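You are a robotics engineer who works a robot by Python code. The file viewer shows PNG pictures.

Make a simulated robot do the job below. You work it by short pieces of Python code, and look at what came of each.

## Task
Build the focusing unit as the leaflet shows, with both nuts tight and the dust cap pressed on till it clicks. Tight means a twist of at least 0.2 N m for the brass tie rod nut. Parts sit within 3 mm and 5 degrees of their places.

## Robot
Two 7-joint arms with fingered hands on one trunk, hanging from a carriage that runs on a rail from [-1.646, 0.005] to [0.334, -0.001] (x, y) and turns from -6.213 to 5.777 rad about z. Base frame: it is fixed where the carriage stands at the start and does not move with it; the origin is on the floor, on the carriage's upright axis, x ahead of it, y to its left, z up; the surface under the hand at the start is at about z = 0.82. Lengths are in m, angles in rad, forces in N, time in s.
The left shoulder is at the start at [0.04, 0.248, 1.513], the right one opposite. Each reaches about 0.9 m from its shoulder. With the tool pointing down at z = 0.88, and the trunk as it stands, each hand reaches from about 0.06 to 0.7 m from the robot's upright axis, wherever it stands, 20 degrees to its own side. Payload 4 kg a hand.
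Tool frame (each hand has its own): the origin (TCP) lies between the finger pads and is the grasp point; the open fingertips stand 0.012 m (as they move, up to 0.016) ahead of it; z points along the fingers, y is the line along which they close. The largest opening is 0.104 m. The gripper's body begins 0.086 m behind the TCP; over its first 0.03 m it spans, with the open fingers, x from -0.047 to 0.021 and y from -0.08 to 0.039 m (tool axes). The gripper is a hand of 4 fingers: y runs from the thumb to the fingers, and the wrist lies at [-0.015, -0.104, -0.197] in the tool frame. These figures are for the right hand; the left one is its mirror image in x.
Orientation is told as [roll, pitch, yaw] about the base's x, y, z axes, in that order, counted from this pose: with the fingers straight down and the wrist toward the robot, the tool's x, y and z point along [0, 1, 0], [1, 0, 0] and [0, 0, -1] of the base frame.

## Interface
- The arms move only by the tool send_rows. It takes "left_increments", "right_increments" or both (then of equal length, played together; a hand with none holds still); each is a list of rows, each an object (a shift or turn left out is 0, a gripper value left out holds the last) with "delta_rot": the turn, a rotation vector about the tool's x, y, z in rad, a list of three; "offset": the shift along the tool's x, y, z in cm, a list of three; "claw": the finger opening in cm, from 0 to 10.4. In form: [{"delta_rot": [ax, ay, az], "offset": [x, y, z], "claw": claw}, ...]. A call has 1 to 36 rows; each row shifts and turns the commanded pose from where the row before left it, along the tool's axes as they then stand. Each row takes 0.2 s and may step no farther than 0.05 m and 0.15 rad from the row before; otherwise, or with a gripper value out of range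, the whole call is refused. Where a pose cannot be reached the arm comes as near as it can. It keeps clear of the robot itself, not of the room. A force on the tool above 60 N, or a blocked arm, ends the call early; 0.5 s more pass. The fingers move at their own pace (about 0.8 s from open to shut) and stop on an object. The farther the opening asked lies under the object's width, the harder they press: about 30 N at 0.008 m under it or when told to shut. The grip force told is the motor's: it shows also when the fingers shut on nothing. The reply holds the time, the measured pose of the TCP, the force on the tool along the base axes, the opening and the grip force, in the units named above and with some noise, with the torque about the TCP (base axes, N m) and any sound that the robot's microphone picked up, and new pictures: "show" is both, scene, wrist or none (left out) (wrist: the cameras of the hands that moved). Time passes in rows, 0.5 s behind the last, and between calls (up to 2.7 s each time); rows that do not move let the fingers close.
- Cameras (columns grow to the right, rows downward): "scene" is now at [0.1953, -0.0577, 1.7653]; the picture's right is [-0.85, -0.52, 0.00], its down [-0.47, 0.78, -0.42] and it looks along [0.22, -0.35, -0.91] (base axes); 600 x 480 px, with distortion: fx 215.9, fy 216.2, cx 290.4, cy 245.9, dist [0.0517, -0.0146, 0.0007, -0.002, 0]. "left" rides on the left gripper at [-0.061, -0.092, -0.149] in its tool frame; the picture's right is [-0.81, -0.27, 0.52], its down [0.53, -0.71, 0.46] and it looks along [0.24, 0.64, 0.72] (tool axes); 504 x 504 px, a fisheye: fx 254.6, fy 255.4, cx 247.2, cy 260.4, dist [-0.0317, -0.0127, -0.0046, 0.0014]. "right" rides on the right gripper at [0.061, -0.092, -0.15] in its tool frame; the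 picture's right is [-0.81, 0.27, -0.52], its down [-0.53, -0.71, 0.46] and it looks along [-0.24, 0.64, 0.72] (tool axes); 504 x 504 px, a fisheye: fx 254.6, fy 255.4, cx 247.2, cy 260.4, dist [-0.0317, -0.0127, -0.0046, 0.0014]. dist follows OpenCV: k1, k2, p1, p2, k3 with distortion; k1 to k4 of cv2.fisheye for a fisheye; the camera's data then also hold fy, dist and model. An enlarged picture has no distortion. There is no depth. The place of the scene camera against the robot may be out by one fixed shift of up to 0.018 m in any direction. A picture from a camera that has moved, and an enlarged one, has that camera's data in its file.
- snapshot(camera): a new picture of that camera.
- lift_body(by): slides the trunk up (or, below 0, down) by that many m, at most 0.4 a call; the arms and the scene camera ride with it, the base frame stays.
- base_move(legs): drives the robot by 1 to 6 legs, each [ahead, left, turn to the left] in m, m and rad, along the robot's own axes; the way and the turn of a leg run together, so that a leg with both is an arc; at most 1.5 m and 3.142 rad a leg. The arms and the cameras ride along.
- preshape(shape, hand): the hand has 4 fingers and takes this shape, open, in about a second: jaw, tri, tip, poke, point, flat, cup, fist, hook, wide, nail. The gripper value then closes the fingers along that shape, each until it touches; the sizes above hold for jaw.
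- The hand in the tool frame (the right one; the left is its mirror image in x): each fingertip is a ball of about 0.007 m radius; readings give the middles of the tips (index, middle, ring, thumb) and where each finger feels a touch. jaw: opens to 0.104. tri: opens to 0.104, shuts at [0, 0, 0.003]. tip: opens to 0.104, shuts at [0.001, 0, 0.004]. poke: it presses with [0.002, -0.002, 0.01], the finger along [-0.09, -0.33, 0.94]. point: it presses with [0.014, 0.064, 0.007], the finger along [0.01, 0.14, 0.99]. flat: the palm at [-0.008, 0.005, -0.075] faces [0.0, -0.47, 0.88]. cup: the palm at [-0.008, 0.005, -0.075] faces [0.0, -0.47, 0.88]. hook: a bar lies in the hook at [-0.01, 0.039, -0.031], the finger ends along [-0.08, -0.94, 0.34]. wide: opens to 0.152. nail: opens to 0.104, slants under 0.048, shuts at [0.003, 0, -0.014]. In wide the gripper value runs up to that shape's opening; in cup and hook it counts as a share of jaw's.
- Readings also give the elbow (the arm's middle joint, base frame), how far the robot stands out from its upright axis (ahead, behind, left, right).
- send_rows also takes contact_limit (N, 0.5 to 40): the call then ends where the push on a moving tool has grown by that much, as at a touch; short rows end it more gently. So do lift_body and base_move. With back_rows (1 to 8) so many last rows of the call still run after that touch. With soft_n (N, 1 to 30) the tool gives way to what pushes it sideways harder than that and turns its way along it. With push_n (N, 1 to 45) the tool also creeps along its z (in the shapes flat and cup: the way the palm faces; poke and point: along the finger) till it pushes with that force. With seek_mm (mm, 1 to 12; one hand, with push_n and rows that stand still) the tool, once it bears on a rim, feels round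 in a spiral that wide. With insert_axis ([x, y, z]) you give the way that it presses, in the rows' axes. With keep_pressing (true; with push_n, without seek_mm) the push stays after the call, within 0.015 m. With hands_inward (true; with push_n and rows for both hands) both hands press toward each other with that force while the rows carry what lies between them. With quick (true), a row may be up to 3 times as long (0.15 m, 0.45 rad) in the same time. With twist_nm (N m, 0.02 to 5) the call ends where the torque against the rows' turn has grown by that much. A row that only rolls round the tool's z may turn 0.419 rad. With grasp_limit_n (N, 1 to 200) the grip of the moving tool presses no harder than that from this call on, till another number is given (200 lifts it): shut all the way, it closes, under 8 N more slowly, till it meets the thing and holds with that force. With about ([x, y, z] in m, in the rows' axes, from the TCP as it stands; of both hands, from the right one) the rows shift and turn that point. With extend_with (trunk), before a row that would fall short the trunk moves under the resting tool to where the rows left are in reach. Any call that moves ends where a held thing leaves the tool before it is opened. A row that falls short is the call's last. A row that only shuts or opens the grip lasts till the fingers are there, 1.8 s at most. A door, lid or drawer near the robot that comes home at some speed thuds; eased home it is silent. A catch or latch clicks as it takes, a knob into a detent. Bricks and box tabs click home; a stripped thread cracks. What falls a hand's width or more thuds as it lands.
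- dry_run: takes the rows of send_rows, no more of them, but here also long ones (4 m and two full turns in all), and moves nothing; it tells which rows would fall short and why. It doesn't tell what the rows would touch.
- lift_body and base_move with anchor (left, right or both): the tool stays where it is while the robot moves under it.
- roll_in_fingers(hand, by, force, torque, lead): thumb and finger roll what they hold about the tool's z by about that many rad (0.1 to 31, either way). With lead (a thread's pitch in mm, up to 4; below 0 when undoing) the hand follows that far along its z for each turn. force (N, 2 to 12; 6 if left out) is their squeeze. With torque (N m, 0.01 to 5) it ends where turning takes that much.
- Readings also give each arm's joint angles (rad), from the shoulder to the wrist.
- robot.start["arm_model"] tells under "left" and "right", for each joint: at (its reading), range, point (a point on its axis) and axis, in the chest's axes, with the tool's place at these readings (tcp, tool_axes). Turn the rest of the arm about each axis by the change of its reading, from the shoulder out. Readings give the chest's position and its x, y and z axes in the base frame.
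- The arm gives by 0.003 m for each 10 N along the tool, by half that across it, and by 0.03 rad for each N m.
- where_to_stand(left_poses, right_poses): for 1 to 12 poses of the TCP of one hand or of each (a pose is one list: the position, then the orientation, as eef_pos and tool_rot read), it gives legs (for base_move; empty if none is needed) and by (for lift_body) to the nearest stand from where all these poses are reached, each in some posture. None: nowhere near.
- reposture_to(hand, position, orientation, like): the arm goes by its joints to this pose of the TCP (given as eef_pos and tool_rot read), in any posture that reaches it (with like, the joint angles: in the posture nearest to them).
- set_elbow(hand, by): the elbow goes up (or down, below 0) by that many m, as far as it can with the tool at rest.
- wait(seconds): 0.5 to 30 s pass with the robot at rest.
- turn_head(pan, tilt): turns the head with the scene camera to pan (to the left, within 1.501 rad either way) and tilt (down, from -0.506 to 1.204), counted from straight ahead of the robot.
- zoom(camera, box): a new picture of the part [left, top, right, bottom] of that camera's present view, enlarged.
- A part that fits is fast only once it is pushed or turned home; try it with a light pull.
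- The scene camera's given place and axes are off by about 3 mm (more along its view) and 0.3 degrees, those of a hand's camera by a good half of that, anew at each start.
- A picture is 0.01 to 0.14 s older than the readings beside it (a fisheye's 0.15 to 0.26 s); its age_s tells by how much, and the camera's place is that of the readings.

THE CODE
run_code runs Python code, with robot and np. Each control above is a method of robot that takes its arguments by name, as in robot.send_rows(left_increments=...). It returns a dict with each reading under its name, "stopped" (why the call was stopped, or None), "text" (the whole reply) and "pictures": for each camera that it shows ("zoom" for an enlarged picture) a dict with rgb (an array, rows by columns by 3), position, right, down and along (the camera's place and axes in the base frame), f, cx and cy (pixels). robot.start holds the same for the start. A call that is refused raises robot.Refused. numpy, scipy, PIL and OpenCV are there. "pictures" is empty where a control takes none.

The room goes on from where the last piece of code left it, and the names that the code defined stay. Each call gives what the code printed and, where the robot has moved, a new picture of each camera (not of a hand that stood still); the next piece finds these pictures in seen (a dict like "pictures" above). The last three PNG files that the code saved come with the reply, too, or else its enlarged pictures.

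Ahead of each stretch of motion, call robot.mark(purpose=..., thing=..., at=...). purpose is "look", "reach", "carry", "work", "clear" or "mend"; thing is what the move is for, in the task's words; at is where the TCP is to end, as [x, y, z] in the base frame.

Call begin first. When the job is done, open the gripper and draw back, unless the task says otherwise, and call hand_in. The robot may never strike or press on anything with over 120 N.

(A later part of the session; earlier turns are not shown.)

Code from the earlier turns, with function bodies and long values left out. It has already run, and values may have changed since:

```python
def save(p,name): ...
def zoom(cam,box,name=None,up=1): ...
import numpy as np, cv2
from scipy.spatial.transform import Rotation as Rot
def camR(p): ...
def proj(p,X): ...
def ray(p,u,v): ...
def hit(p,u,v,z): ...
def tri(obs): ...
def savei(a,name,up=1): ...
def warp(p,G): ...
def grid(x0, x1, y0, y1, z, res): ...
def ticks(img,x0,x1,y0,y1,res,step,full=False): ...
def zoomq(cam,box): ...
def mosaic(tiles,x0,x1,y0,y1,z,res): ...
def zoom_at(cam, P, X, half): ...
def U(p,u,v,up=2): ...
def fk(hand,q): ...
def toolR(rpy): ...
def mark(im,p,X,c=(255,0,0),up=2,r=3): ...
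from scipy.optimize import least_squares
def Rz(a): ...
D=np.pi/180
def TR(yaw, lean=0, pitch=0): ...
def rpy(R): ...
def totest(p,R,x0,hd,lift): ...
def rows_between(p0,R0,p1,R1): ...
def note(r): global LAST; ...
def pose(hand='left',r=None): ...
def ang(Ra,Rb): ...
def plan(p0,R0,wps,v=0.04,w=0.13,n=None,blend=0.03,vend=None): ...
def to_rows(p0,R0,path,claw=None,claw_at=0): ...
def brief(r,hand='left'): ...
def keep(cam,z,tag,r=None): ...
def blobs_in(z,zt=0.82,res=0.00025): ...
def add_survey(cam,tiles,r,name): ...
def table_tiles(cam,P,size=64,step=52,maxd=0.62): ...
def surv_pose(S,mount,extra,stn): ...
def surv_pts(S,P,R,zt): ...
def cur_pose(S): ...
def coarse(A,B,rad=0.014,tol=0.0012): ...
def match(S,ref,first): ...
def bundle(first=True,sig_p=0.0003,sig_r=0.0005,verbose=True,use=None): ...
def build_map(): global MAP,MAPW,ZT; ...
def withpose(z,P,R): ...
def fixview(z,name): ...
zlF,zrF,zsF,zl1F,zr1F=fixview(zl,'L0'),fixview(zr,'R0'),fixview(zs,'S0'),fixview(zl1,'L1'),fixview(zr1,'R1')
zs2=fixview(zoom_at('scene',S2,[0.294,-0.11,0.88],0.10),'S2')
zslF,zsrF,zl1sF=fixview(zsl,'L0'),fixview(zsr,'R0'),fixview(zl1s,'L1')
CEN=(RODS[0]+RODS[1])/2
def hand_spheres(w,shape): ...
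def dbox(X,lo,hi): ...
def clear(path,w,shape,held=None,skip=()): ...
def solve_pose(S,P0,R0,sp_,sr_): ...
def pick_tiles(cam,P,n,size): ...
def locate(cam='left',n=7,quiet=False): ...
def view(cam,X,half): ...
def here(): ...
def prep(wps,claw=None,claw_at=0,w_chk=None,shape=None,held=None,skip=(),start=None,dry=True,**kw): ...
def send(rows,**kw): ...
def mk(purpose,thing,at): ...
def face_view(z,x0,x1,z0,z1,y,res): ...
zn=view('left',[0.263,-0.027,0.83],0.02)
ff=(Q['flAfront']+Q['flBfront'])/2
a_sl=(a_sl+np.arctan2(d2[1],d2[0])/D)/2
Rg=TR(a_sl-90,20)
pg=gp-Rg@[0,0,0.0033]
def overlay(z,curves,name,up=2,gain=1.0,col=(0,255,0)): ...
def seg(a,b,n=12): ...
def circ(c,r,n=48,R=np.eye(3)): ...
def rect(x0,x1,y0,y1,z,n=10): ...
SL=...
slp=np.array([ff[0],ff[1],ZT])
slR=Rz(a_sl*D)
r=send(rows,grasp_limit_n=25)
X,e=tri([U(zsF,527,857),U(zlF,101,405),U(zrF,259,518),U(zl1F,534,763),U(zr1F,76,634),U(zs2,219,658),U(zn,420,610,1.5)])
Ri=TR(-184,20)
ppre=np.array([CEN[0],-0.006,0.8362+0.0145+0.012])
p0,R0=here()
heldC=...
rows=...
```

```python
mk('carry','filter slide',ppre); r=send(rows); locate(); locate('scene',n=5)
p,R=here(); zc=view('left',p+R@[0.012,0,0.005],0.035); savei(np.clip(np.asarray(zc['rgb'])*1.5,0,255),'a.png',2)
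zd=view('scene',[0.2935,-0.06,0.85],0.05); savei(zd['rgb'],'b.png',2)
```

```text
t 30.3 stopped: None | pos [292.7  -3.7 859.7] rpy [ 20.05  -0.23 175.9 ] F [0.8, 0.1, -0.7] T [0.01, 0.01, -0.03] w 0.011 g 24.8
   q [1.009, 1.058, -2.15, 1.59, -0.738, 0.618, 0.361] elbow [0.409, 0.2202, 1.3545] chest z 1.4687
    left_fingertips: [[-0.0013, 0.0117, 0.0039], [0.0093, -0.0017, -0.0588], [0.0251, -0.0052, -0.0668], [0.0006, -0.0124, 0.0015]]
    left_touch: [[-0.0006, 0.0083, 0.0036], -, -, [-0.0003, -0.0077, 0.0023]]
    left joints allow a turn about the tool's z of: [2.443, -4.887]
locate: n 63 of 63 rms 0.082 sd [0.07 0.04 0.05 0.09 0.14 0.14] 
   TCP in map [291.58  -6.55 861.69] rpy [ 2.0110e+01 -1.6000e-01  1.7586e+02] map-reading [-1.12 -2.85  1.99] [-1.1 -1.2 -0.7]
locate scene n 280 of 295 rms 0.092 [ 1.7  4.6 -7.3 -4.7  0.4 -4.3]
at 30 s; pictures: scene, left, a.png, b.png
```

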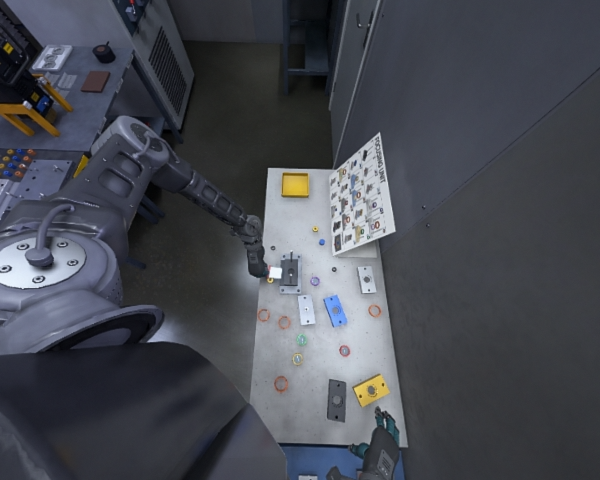

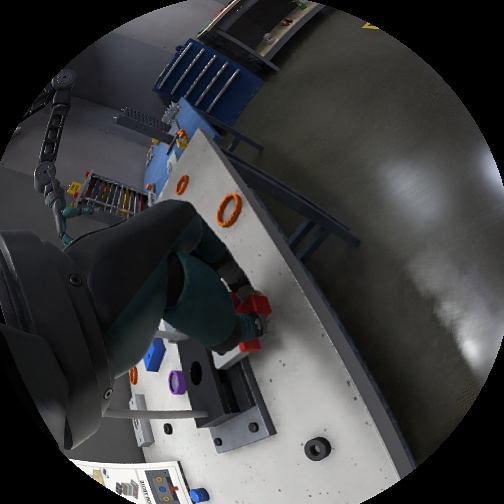

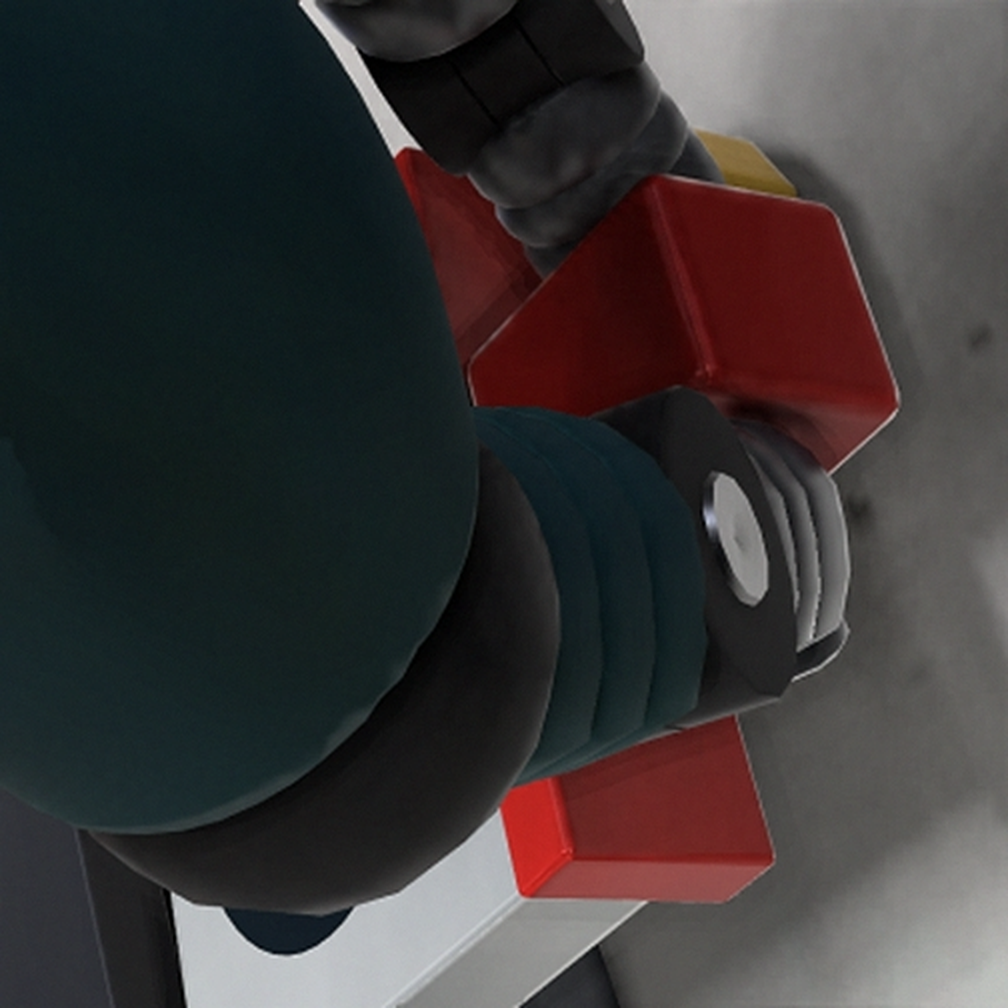

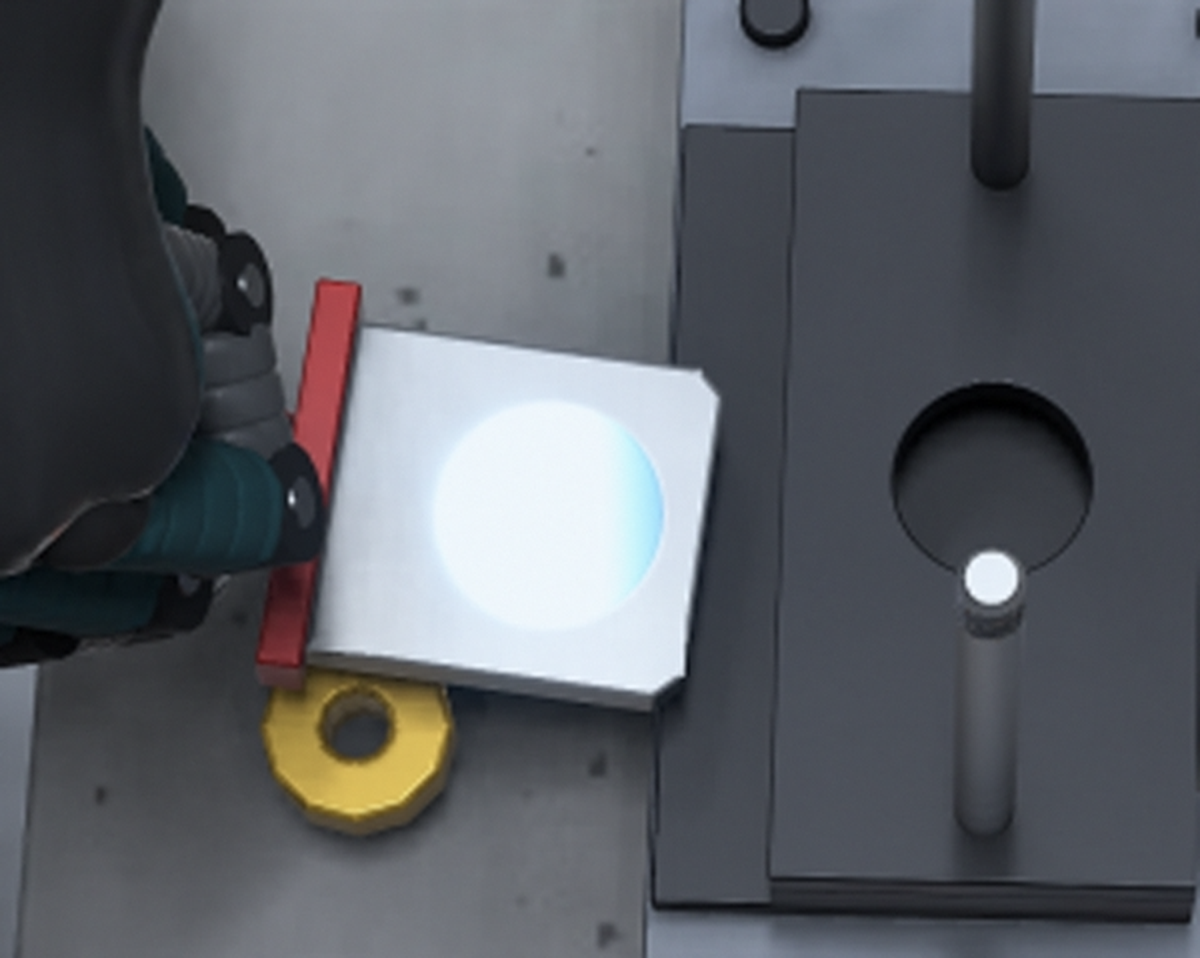

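```python
fit = r'''
def _img(z,mode=None):
    key='_f'+str(mode)
    if key not in z:
        a=np.asarray(z['rgb']).astype(np.float32)
        if mode=='chroma': a=255*a/(a.sum(2,keepdims=True)+25)
        elif mode=='log': a=80*np.log(a+12)
        z[key]=cv2.GaussianBlur(a,(0,0),0.8)
    return z[key]
def edge_find(z,X,X2,win,mode=None,pol=0):
    q=proj(z,X); t=proj(z,X2)-q; t/=np.linalg.norm(t,axis=1)[:,None]+1e-12; n=np.c_[t[:,1],-t[:,0]]
    sc=np.linalg.norm(X-z['position'],axis=1)*0+((X-z['position'])@np.asarray(z['along']))/z['f']
    wp=max(2.0,win/np.median(sc)); s=np.arange(-np.ceil(wp)-1,np.ceil(wp)+1.01,0.5)
    im=_img(z,mode); H,W=im.shape[:2]; prof=0
    for k in (-1.5,0,1.5):
        pts=np.nan_to_num(q[:,None]+n[:,None]*s[None,:,None]+k*t[:,None],nan=-99).astype(np.float32)
        prof=prof+cv2.remap(im,pts[...,0],pts[...,1],cv2.INTER_LINEAR,borderMode=cv2.BORDER_REPLICATE)/3
    dp=prof[:,2:]-prof[:,:-2]; g=np.linalg.norm(dp,axis=2); ss=s[1:-1]
    if pol: g=g*(np.sign(dp.sum(2))==pol)
    i=(g*np.exp(-0.5*(ss/(1.2*wp))**2)).argmax(1); ok=(i>0)&(i<len(ss)-1); i=np.clip(i,1,len(ss)-2); r=np.arange(len(q))
    a,b,c=g[r,i-1],g[r,i],g[r,i+1]; off=np.clip(0.5*(a-c)/(a-2*b+c-1e-9),-1,1)
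    qo=q+n*(ss[i]+0.5*off)[:,None]
    ok&=(b>=a)&(b>=c)&(b>2.0)&np.isfinite(q).all(1)&(q[:,0]>3)&(q[:,0]<W-4)&(q[:,1]>3)&(q[:,1]<H-4)
    return qo,n,ok,b,sc
def edge_fit(views,model,x0,sig,wins=(0.002,0.001,0.0006,0.0004),mask=None,show=None,gain=1.3,noise=0.0001):
    """model(x,k) -> list of (polyline, mode, pol) seen in view k"""
    x0=np.array(x0,float); sig=np.array(sig,float); x=x0.copy(); free=sig>0
    def samples(x,k):
        out=[]
        for e in model(x,k):
            c,mode,pol=e if isinstance(e,tuple) else (e,None,0)
            c=np.asarray(c); out.append(((c[:-1]+c[1:])/2,c[1:],mode,pol))
        return out
    for win in wins:
        obs=[]
        for k,z in enumerate(views):
            o=[]
            for X,X2,mode,pol in samples(x,k):
                qo,n,ok,b,sc=edge_find(z,X,X2,win,mode,pol)
                if mask is not None: ok&=mask(z,k,X,qo,n)
                o.append((qo,n,ok,np.sqrt(np.clip(b/12,0.05,1)),sc))
            obs.append(o)
        def res(y,raw=False):
            xx=x.copy(); xx[free]=y; out=[]
            for k,z in enumerate(views):
                for (X,X2,_,_),(qo,n,ok,w,sc) in zip(samples(xx,k),obs[k]):
                    e=(((proj(z,X)-qo)*n).sum(1)*sc)[ok]
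                    out.append(e if raw else e*w[ok]/np.hypot(noise,0.3*sc[ok]))
            if raw: return np.concatenate(out)
            return np.r_[np.concatenate(out),(y-x0[free])/sig[free]]
        sol=least_squares(res,x[free],x_scale=np.minimum(sig[free],0.01),loss='cauchy',f_scale=max(1.0,win/0.0005)); x[free]=sol.x
    e=res(x[free],True); sd=np.zeros(len(x)); sd[free]=np.sqrt(np.diag(np.linalg.inv(sol.jac.T@sol.jac)))
    print('fit: n',len(e),'median mm',np.round(np.median(np.abs(e))*1000,3),'inl',np.round((np.abs(e)<0.00025).mean(),2))
    if show:
        ims=[]
        for k,z in enumerate(views):
            up=min(2.0,760/np.asarray(z['rgb']).shape[0]) if len(views)>1 else 1.7
            im=cv2.resize(np.clip(np.asarray(z['rgb']).astype(float)*gain,0,255).astype(np.uint8),None,fx=up,fy=up,interpolation=cv2.INTER_CUBIC)
            for (X,X2,_,_),(qo,n,ok,w,sc) in zip(samples(x,k),obs[k]):
                q=proj(z,X); er=np.abs(((q-qo)*n).sum(1)*sc)
                for (u,v),o_,e_ in zip((q+.5)*up-.5,ok,er):
                    if np.isfinite(u) and abs(u)<1e4 and abs(v)<1e4: cv2.circle(im,(int(round(u)),int(round(v))),1,(0,255,0) if o_ and e_<0.00025 else (255,0,255),-1)
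            ims.append(im)
        h=max(i.shape[0] for i in ims); savei(np.hstack([np.pad(i,((0,h-i.shape[0]),(0,0),(0,0))) for i in ims]),show)
    return x,sd
def place(x,R0,pts): return x[:3]+np.asarray(pts)@(Rot.from_rotvec(x[3:6]).as_matrix()@R0).T
def arc(c,r,a0=0,a1=360,n=48): t=np.linspace(a0*D,a1*D,n); return np.array(c)+np.c_[r*np.cos(t),r*np.sin(t),0*t]
'''
open('fit.py','w').write(fit); exec(fit)
def slide_edges(d):
    fw,ft,fh,bw,bh,bl,lx,lr,tw,tl,th=d; E={}
    for s,nm in ((1,'A'),(-1,'B')):
        E['bodytop'+nm]=seg([ft+.003,s*bw,bh],[bl-.005,s*bw,bh],20); E['bodybot'+nm]=seg([ft+.003,s*bw,0],[bl-.005,s*bw,0],20)
        E['flend_top'+nm]=seg([.001,s*fw,fh],[ft-.001,s*fw,fh],5); E['flend_bot'+nm]=seg([.001,s*fw,0],[ft-.001,s*fw,0],5)
        E['flv_back'+nm]=seg([ft,s*fw,.001],[ft,s*fw,fh-.001],10); E['flv_front'+nm]=seg([0,s*fw,.001],[0,s*fw,fh-.001],10)
        E['flbotfront'+nm]=seg([0,s*(tw+.003),0],[0,s*(fw-.001),0],10)
        E['tabtop'+nm]=seg([-tl+.002,s*tw,th],[-.002,s*tw,th],12); E['tabbot'+nm]=seg([-tl+.002,s*tw,0],[-.002,s*tw,0],12); E['tabv'+nm]=seg([-tl,s*tw,.002],[-tl,s*tw,th-.002],10)
    E['nose']=seg([bl,-bw+.004,bh],[bl,bw-.004,bh],20); E['flback']=seg([ft,-fw+.001,fh],[ft,fw-.001,fh],24); E['lens']=arc([lx,0,bh],lr)
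    E['tabendbot']=seg([-tl,-tw+.002,0],[-tl,tw-.002,0],10)
    return E
d0=[.0257,.0055,.0155,.022,.0096,.054,.0348,.0147,.0076,.0223,.015]
sel=[['lens','nose','bodytopA','bodytopB','flback','flend_topA','flbotfrontA','flbotfrontB','tabtopA','tabendbot','flend_botB','flv_frontA','tabbotB'],
     ['lens','nose','bodytopA','bodytopB','bodybotB','flback','flend_topA','flbotfrontB','tabtopA','tabendbot','tabbotB','flend_botB','flv_frontA','flv_backB','tabvA'],
     ['lens','nose','bodytopA','bodytopB','flback','flend_topB','flend_topA','flv_frontB','flv_frontA','flbotfrontA','flbotfrontB','tabtopB','tabendbot','tabvB']]
Rs0=Rz(-26.1*D)
x,sd=edge_fit([zslF,zsrF,zl1sF],lambda x,k:[place(x,Rs0,slide_edges(x[6:])[e]) for e in sel[k]],[.4574,-.12675,ZT,0,0,0]+d0,[.002,.002,0,0,0,.02]+[.001]*11,wins=(0.0012,0.0007,0.0004),show='a.png',gain=1)
SD=x[6:]; print(np.round(x*1000,2))
zc=view('left',p+R@[0.02,0,0.005],0.045)
sel2=[['lens','bodytopA','bodybotA','nose','flv_backA','flv_frontA','flend_botA','flend_topA','flbotfrontA','tabendbot','tabvB','tabtopB','tabbotA'],['bodytopA','bodytopB','bodybotB','nose','flend_topA','flback']]
Rs1=Rz(-96*D)
x,sd=edge_fit([zc,zd],lambda x,k:[place(x,Rs1,slide_edges(SD)[e]) for e in sel2[k]],[.291,-.0205,.8475,0,0,0],[.003]*3+[.05]*3,wins=(0.003,0.002,0.001,0.0006,0.0004),show='b.png')
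Rsl=Rot.from_rotvec(x[3:]).as_matrix()@Rs1; psl=x[:3]; print(np.round(psl*1000,2),np.round(Rot.from_matrix(Rsl).as_euler('ZYX')/D,2),np.round(sd*1000,2))
```

```text
fit: n 426 median mm 0.07 inl 0.95
[ 457.38 -126.66  820.56    0.      0.      5.07   25.71    5.65   15.75
   21.74    9.75   54.57   34.81   14.94    7.68   22.66   15.13]
fit: n 148 median mm 0.07 inl 0.89
[290.48 -19.68 847.67] [-95.05   3.7    0.86] [0.04 0.05 0.06 1.42 2.88 0.95]
at 30 s; pictures: b.png
```

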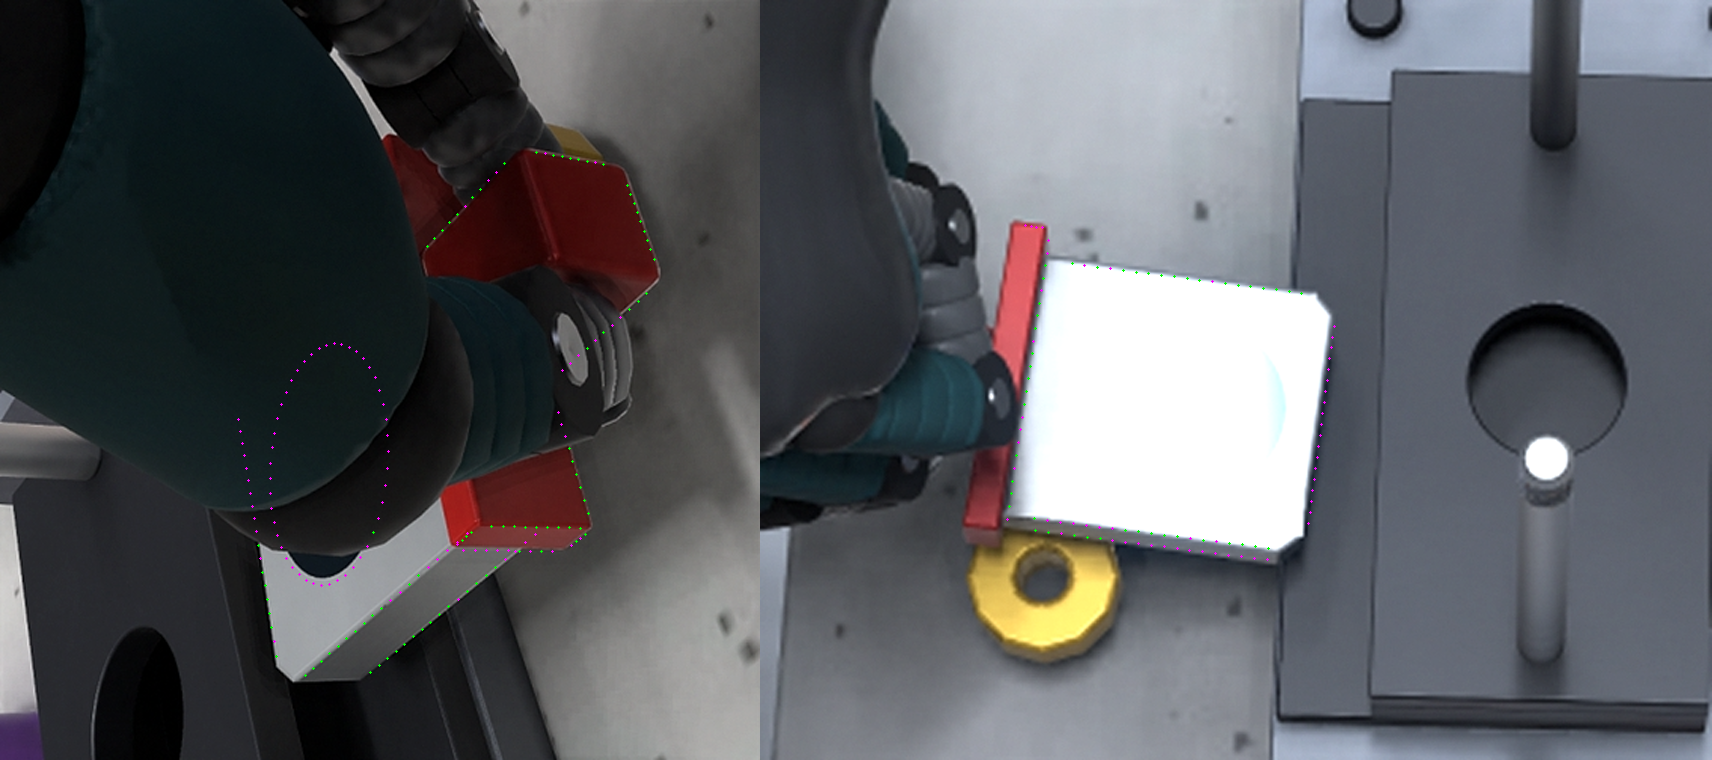

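```python
fw,ft,fh,bw,bh,bl,lx,lr,tw,tl,th=SD
u1=760/504; u2=760/np.asarray(zd['rgb']).shape[0]
co=[(U(zc,277,666,u1),[bl,bw-.003,bh]),(U(zc,295,681,u1),[bl-.0035,bw,bh]),(U(zc,366,679,u1),[bl-.0035,bw,0]),(U(zc,455,545,u1),[ft,fw,fh]),(U(zc,480,525,u1),[0,fw,fh]),(U(zc,591,526,u1),[0,fw,0]),(U(zc,566,548,u1),[ft,fw,0]),
(U(zc,661,277,u1),[-tl,tw,0]),(U(zc,626,170,u1),[-tl,-tw,0]),(U(zc,530,149,u1),[-tl,-tw,th]),
(U(zd,1315-760,293,u2),[bl-.0035,bw,bh]),(U(zd,1331-760,314,u2),[bl,bw-.003,bh]),(U(zd,1304-760,535,u2),[bl,-bw+.003,bh]),(U(zd,1276-760,550,u2),[bl-.0035,-bw,bh]),(U(zd,1047-760,223,u2),[ft,fw,fh]),(U(zd,1013-760,221,u2),[0,fw,fh]),(U(zd,964-760,527,u2),[0,-fw,fh]),(U(zd,999-760,530,u2),[ft,-fw,fh])]
def pnp(co,R0,x0):
    f=lambda x:np.concatenate([(proj(z,place(x,R0,[X])[0])-[u,v])*((x[:3]-z['position'])@z['along'])/z['f'] for (z,u,v),X in co])*1000
    sol=least_squares(f,x0,x_scale=0.001); print('pnp res',np.round(np.linalg.norm(sol.fun.reshape(-1,2),axis=1),2)); return sol.x
x=pnp(co,Rs1,x); print(np.round(x[:3]*1000,2),np.round(Rot.from_matrix(Rot.from_rotvec(x[3:]).as_matrix()@Rs1).as_euler('ZYX')/D,2))
x,sd=edge_fit([zc,zd],lambda x,k:[place(x,Rs1,slide_edges(SD)[e]) for e in sel2[k]],x,[.003]*3+[.05]*3,wins=(0.0008,0.0006,0.0004),show='b.png')
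Rsl=Rot.from_rotvec(x[3:]).as_matrix()@Rs1; psl=x[:3]; print(np.round(psl*1000,2),np.round(Rot.from_matrix(Rsl).as_euler('ZYX')/D,2),np.round(sd*1000,2))
```

```text
pnp res [0.34 0.06 0.59 0.58 0.06 0.53 0.37 0.74 0.46 0.8  0.42 0.05 0.48 0.29
 0.65 0.23 0.23 0.1 ]
[290.89 -18.96 847.63] [-95.39   3.58   1.48]
fit: n 142 median mm 0.088 inl 0.85
[290.95 -18.68 848.37] [-95.61   4.75   0.87] [0.05 0.05 0.06 1.86 3.03 1.13]
at 30 s; pictures: b.png
```

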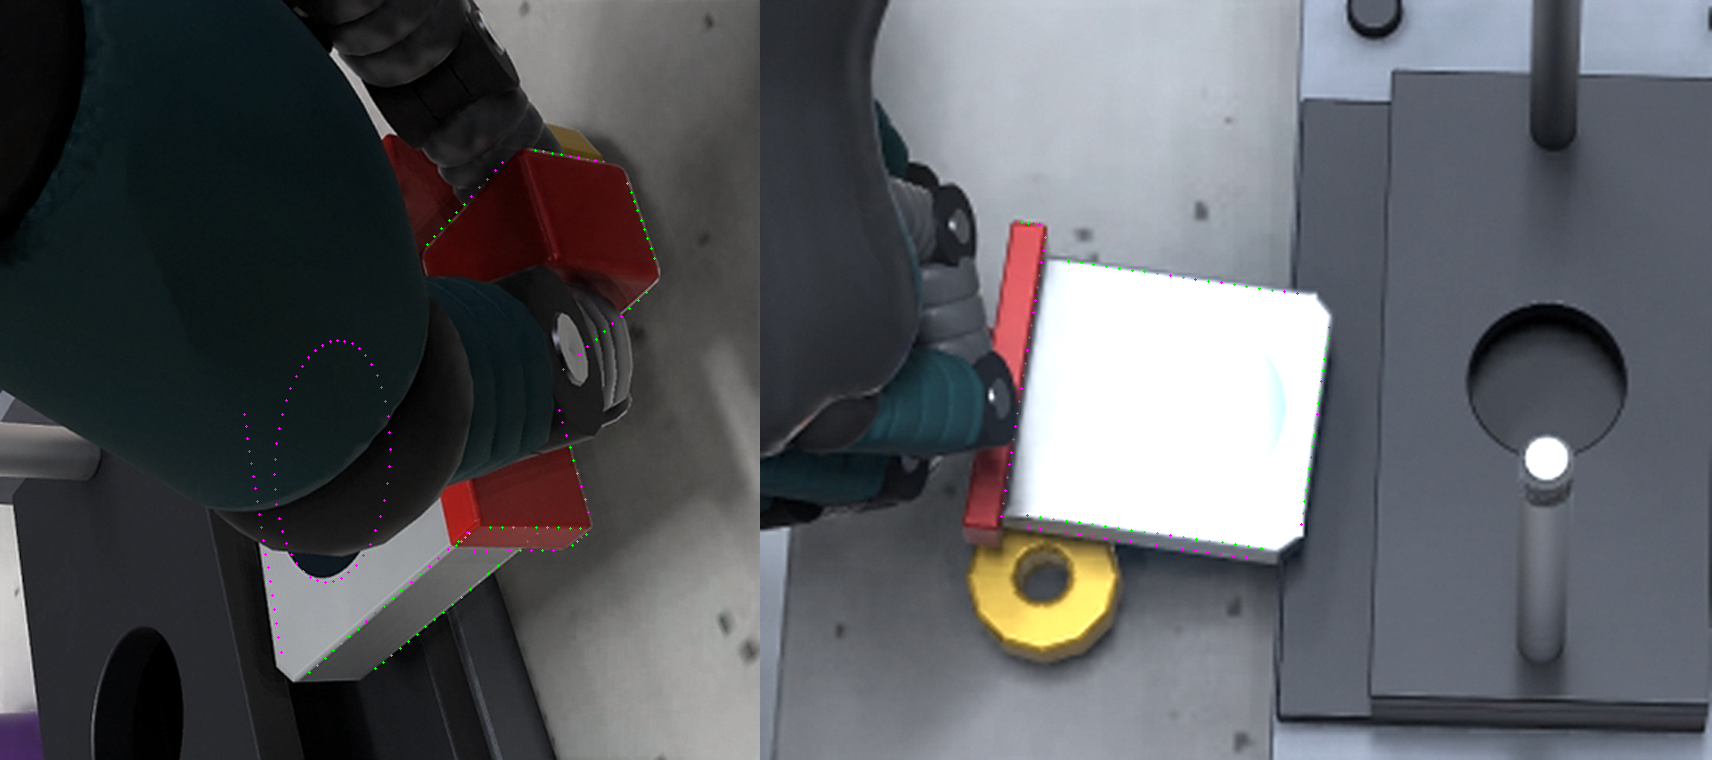

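```python
psl=np.array([0.2908,-0.0191,0.8479]); Rsl=Rot.from_euler('ZYX',[-95.35*D,3.9*D,1.1*D]).as_matrix()
def tcp_for(obj_p,obj_R,tgt_p,tgt_R,tool=None):
    p,R=tool or here(); dR=tgt_R@obj_R.T; return np.array(tgt_p)+dR@(p-obj_p), dR@R
Rt=Rot.from_euler('ZYX',[-90*D,1.0*D,0]).as_matrix(); pt=np.array([0.2933,-0.0267,0.8385])
pT,RT=tcp_for(psl,Rsl,pt,Rt); p,R=here(); print(np.round(pT*1000,1),np.round(rpy(RT)/D,1))
inh=(R.T@(psl-p),R.T@Rsl)
mk('carry','filter slide',pT)
rows=prep([(pT+[0,0.002,0.005],RT),(pT,RT)],v=0.006,w=0.05,blend=0.003); r=send(rows); locate(); locate('scene',n=5)
p,R=here(); ps,Rs=p+R@inh[0],R@inh[1]; print(np.round(ps*1000,2),np.round(Rot.from_matrix(Rs).as_euler('ZYX')/D,2))
zc=view('left',[0.31,-0.072,0.843],0.022); zd=view('scene',[0.2935,-0.065,0.845],0.045)
E=slide_edges(SD); cur=[place(np.r_[ps,0,0,0],Rs,E[e]) for e in sel2[0]]
slot=[seg([0.3165,-0.0843,0.8362],[0.3165,-0.0843,0.8472]),seg([0.27,-0.0843,0.8472],[0.3165,-0.0843,0.8472],30),seg([0.27,-0.0843,0.8362],[0.34,-0.0843,0.8362],40)]
overlay(zc,cur+slot,'a.png',gain=1.6); overlay(zd,[place(np.r_[ps,0,0,0],Rs,E[e]) for e in sel2[1]]+slot,'b.png')
```

```text
[293.2 -13.5 851.6] [  23.    -1.3 -178.8]
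rows 5 clear {'table': (np.float64(21.6), 5.0, 29)} every row is in reach
t 31.8 stopped: None | pos [293.5 -11.6 850.8] rpy [  22.98   -1.32 -178.65] F [-0.1, 0.7, -0.3] T [0.04, -0.02, -0.03] w 0.011 g 25.4
   q [0.902, 1.061, -2.056, 1.541, -0.609, 0.593, 0.257] elbow [0.4014, 0.2213, 1.3447] chest z 1.4687
    left_fingertips: [[-0.0009, 0.0106, 0.0036], [0.0093, -0.0017, -0.0588], [0.0247, -0.0043, -0.0666], [-0.0022, -0.0129, 0.002]]
    left_touch: [[-0.0008, 0.0079, 0.0041], -, -, [-0.0009, -0.0081, 0.0042]]
    left joints allow a turn about the tool's z of: [2.443, -4.712]
locate: n 24 of 25 rms 0.041 sd [0.1  0.11 0.11 0.51 0.2  0.34] 
   TCP in map [294.81 -13.45 851.88] rpy [  22.9    -1.26 -178.56] map-reading [ 1.31 -1.85  1.08] [ 1.4 -1.   1.6]
locate scene n 279 of 295 rms 0.092 [ 1.8  4.6 -7.3 -4.8  0.4 -4.3]
[295.02 -26.67 838.71] [-8.977e+01  1.090e+00  6.000e-02]
at 32 s; pictures: scene, left, a.png, b.png
```

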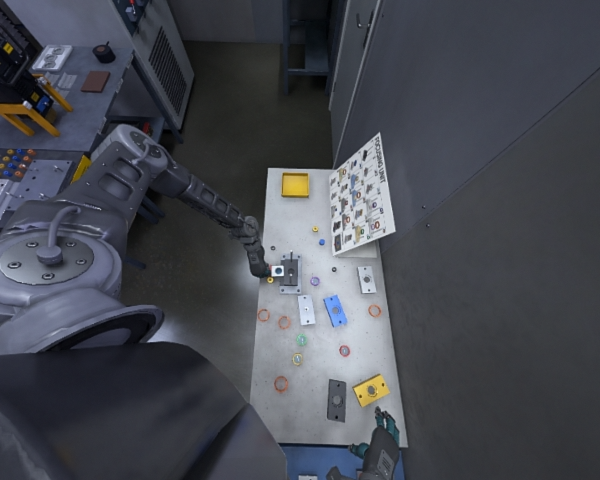

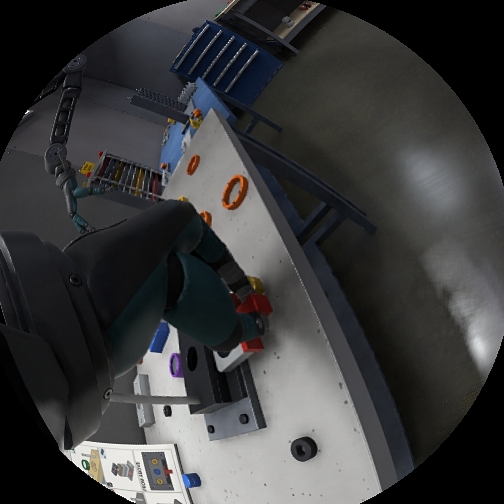

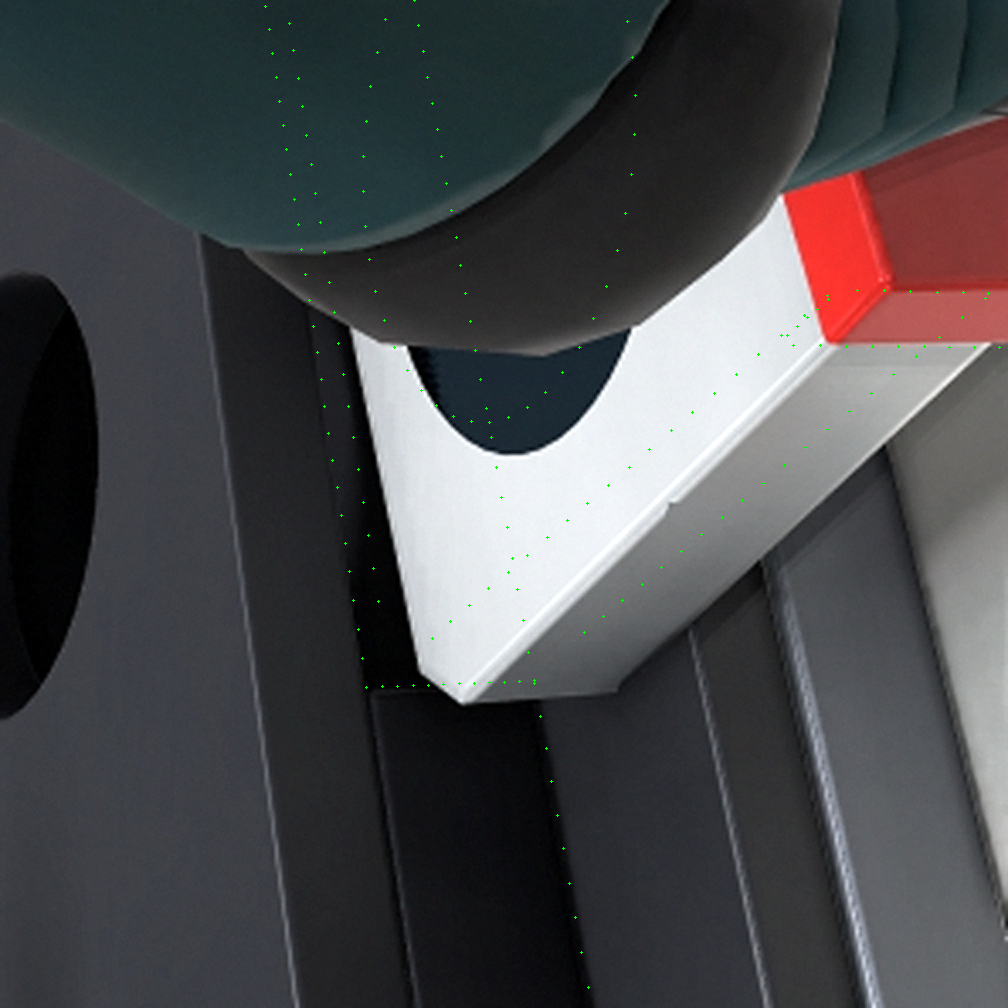

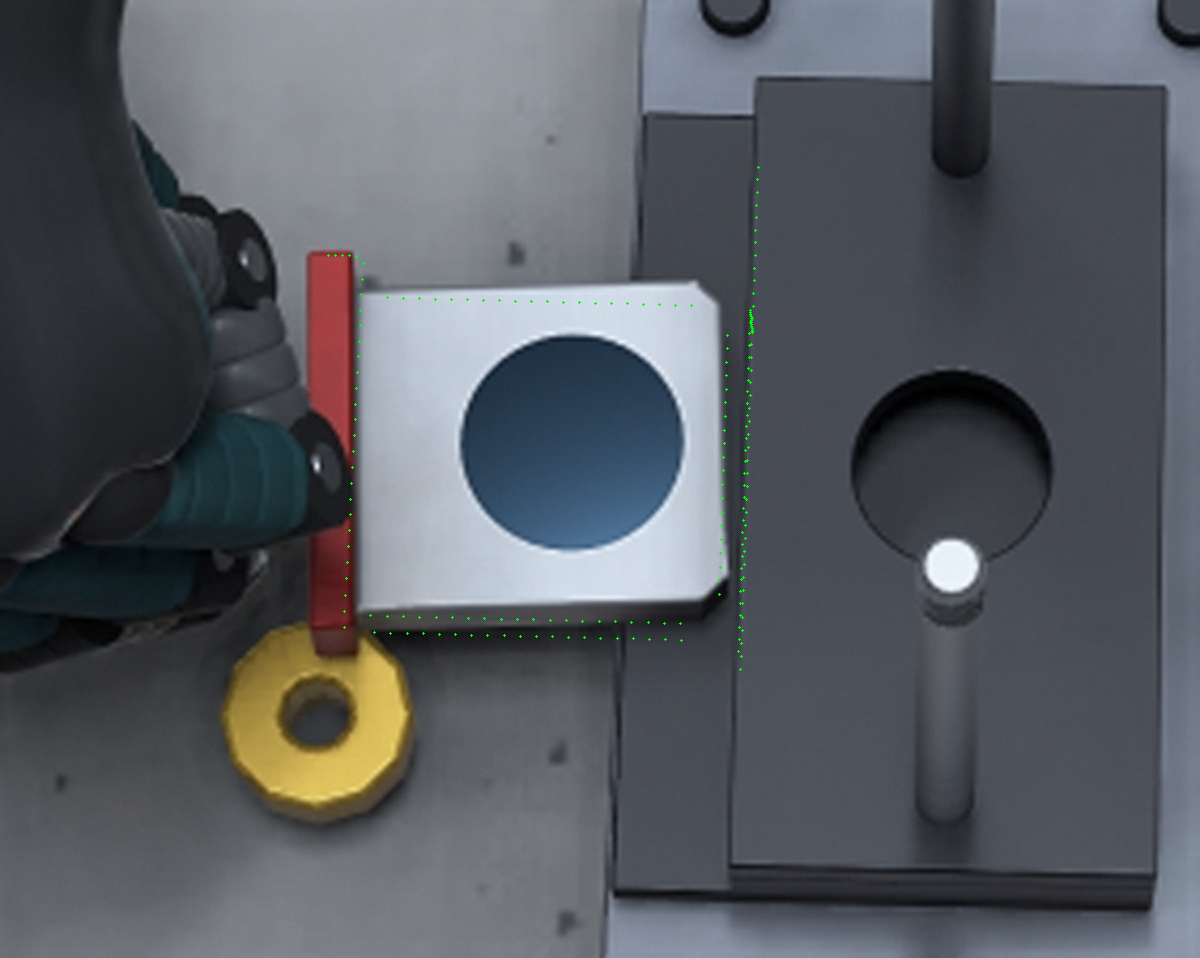

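```python
u2=2
co=[(U(zc,420,669),[bl,bw-.003,bh]),(U(zc,464,703),[bl-.0035,bw,bh]),(U(zc,618,691),[bl-.0035,bw,0]),(U(zc,827,344),[ft,fw,fh]),(U(zc,890,288),[0,fw,fh]),
(U(zd,697,281),[bl-.0035,bw,bh]),(U(zd,720,304),[bl,bw-.003,bh]),(U(zd,727,577),[bl,-bw+.003,bh]),(U(zd,705,599),[bl-.0035,-bw,bh]),(U(zd,352,251),[ft,fw,fh]),(U(zd,308,252),[0,fw,fh]),(U(zd,310,627),[0,-fw,fh]),(U(zd,355,626),[ft,-fw,fh]),(U(zd,572,442),[lx,0,bh])]
Rs1=Rz(-87*D); x=pnp(co,Rs1,np.r_[ps,0,0,0]); print(np.round(x[:3]*1000,2),np.round(Rot.from_matrix(Rot.from_rotvec(x[3:]).as_matrix()@Rs1).as_euler('ZYX')/D,2))
zc2=view('left',p+R@[0.02,0,0.005],0.045)
sel3=[sel2[0],['lens','bodytopA','bodybotA','nose'],sel2[1]+['lens']]
x,sd=edge_fit([zc2,zc,zd],lambda x,k:[place(x,Rs1,slide_edges(SD)[e]) for e in sel3[k]],x,[.003]*3+[.05]*3,wins=(0.0008,0.0006,0.0004),show='b.png')
Rsl=Rot.from_rotvec(x[3:]).as_matrix()@Rs1; psl=x[:3]; print(np.round(psl*1000,2),np.round(Rot.from_matrix(Rsl).as_euler('ZYX')/D,2),np.round(sd*1000,2))
print('nose bottom',np.round(place(x,Rs1,[[bl,0,0],[bl,bw,0],[bl,-bw,0]])*1000,2))
```

```text
pnp res [0.4  0.07 0.19 0.33 0.06 0.65 0.09 0.28 0.58 0.14 0.35 0.22 0.13 0.42]
[295.28 -26.63 837.83] [-86.48   0.98  -1.47]
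fit: n 226 median mm 0.095 inl 0.83
[295.29 -26.25 838.01] [-86.44   1.06  -2.36] [0.04 0.03 0.1  2.06 3.1  1.16]
nose bottom [[298.67 -80.71 837.01]
 [320.35 -79.34 836.11]
 [276.99 -82.07 837.9 ]]
at 32 s; pictures: none, as the robot has not moved
```

```python
psl=np.array([0.29529,-0.0264,0.8379]); Rsl=Rot.from_euler('ZYX',[-86.45*D,1.0*D,-1.9*D]).as_matrix()
Rt=Rot.from_euler('ZYX',[-90*D,0.7*D,0]).as_matrix(); pt=np.array([0.2933,-0.0283,0.8374])
pT,RT=tcp_for(psl,Rsl,pt,Rt); p,R=here(); inh=(R.T@(psl-p),R.T@Rsl)
mk('carry','filter slide',pT)
rows=prep([(pT,RT)],n=3); r=send(rows+[{'offset':[0,0,0]}]); locate(); 
p,R=here(); ps,Rs=p+R@inh[0],R@inh[1]; print(np.round(ps*1000,2),np.round(Rot.from_matrix(Rs).as_euler('ZYX')/D,2))
locate('scene',n=5)
def fit_slide(ps,Rs,wins=(0.002,0.0012,0.0008,0.0005)):
    p,R=here(); zc=view('left',ps+Rs@[0.035,0.012,0.005],0.024); zd=view('scene',[0.2935,-0.065,0.845],0.045); zc2=view('left',p+R@[0.02,0,0.005],0.045)
    x,sd=edge_fit([zc2,zc,zd],lambda x,k:[place(x,Rs,slide_edges(SD)[e]) for e in sel3[k]],np.r_[ps,0,0,0],[.003]*3+[.05]*3,wins=wins)
    Ro=Rot.from_rotvec(x[3:]).as_matrix()@Rs; print(np.round(x[:3]*1000,2),np.round(Rot.from_matrix(Ro).as_euler('ZYX')/D,2)); print('nose bottom',np.round(place(x,Rs,[[bl,0,0],[bl,bw,0],[bl,-bw,0]])*1000,2))
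    overlay(zc,[place(x,Rs,E[e]) for e in sel2[0]]+slot,'a.png',up=1.5,gain=1.6); overlay(zd,[place(x,Rs,E[e]) for e in sel3[2]]+slot,'b.png',up=1.5)
    return x[:3],Ro
psl,Rsl=fit_slide(ps,Rs)
```

```text
rows 3 clear {'table': (np.float64(20.9), 3.0, 29)} every row is in reach
t 32.6 stopped: None | pos [292.5 -13.7 851.3] rpy [ 23.15   0.74 178.08] F [-0.8, 0.8, -0.4] T [0.01, -0.01, 0.02] w 0.011 g 25.0
   q [0.934, 1.051, -2.087, 1.56, -0.677, 0.576, 0.272] elbow [0.4015, 0.2184, 1.3468] chest z 1.4687
    left_fingertips: [[-0.0009, 0.0106, 0.0036], [0.0093, -0.0017, -0.0588], [0.0247, -0.0043, -0.0666], [-0.0022, -0.0129, 0.002]]
    left_touch: [[-0.0016, 0.0079, 0.0031], -, -, [-0.0017, -0.008, 0.0029]]
    left joints allow a turn about the tool's z of: [2.443, -4.712]
locate: n 18 of 19 rms 0.03 sd [0.11 0.27 0.18 1.27 0.41 0.47] 
   TCP in map [294.18 -15.94 851.55] rpy [ 23.24   0.48 178.11] map-reading [ 1.68 -2.24  0.25] [-1.5  4.6  0.5]
[294.33 -29.   837.66] [-89.76   0.59  -0.17]
locate scene n 276 of 290 rms 0.093 [ 1.9  4.7 -7.3 -4.7  0.4 -4.3]
fit: n 185 median mm 0.1 inl 0.81
[294.97 -28.38 838.24] [-88.58   1.28  -0.45]
nose bottom [[296.32 -82.92 837.02]
 [318.05 -82.38 836.85]
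 [274.59 -83.46 837.19]]
at 33 s; pictures: scene, left, a.png, b.png
```

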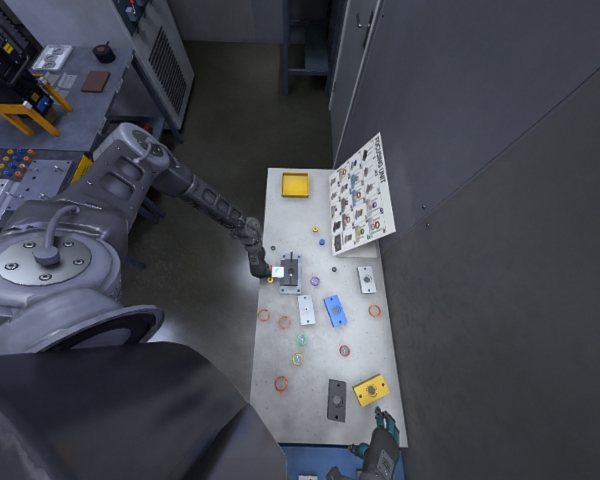

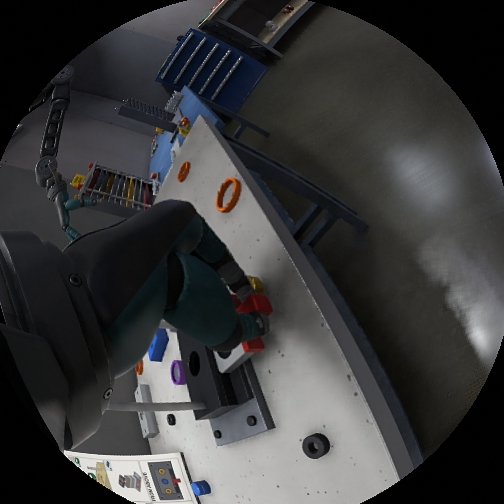

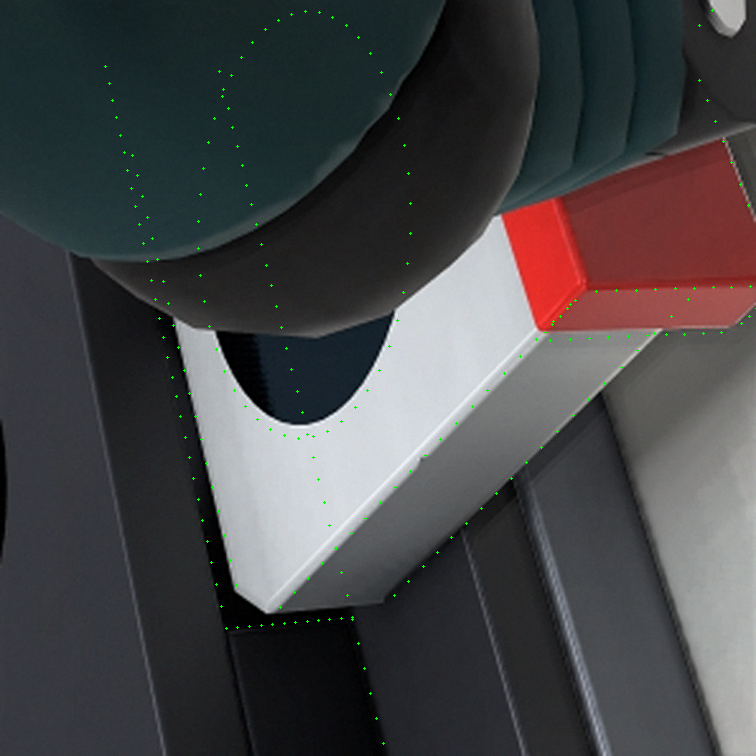

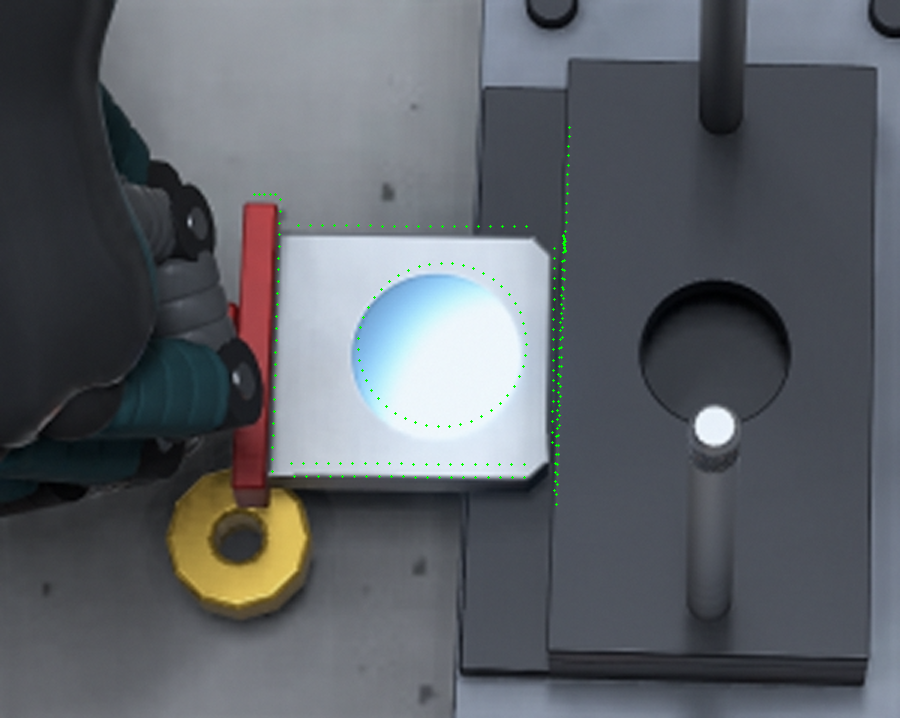

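```python
p,R=here()
w1=(p+[-0.001,-0.004,0],R); w2=(p+[-0.0007,-0.026,-0.0002],R)
R3=Rot.from_rotvec([-0.7*D,0,0]).as_matrix()@R
print('nose dir after',Rot.from_rotvec([-0.7*D,0,0]).as_matrix()@[0,-1,0])
w3=(p+[-0.0005,-0.054,-0.0012],R3)
mk('work','filter slide into the slot',w3[0])
rows=prep([w1,w2,w3],v=0.004,blend=0.002)
r=send(rows,contact_limit=7); locate('scene',n=4)
zd=view('scene',[0.2935,-0.085,0.845],0.045); savei(zd['rgb'],'b.png',1.5)
```

```text
nose dir after [ 0.         -0.99992537  0.012217  ]
rows 15 clear {'rodA': (np.float64(38.5), 15.0, 35), 'rodB': (np.float64(18.4), 15.0, 33), 'stack': (np.float64(6.1), 15.0, 25), 'table': (np.float64(19.9), 15.0, 29)} every row is in reach
t 35.9 stopped: None | pos [292.4 -64.1 848.4] rpy [ 23.84   0.8  177.45] F [1.2, 5.0, -0.3] T [0.04, 0.02, -0.03] w 0.011 g 24.5
   q [0.96, 0.944, -2.07, 1.499, -0.679, 0.581, 0.342] elbow [0.4046, 0.1871, 1.3336] chest z 1.4686
    left_fingertips: [[-0.0009, 0.0106, 0.0036], [0.0093, -0.0017, -0.0588], [0.0247, -0.0043, -0.0666], [-0.0026, -0.0131, 0.0033]]
    left_touch: [[-0.001, 0.0082, 0.0037], -, -, [-0.0021, -0.0081, 0.0023]]
    left joints allow a turn about the tool's z of: [2.618, -2.618]
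locate scene n 253 of 268 rms 0.096 [ 1.8  4.5 -7.3 -4.7  0.5 -4.4]
at 36 s; pictures: scene, left, b.png
```

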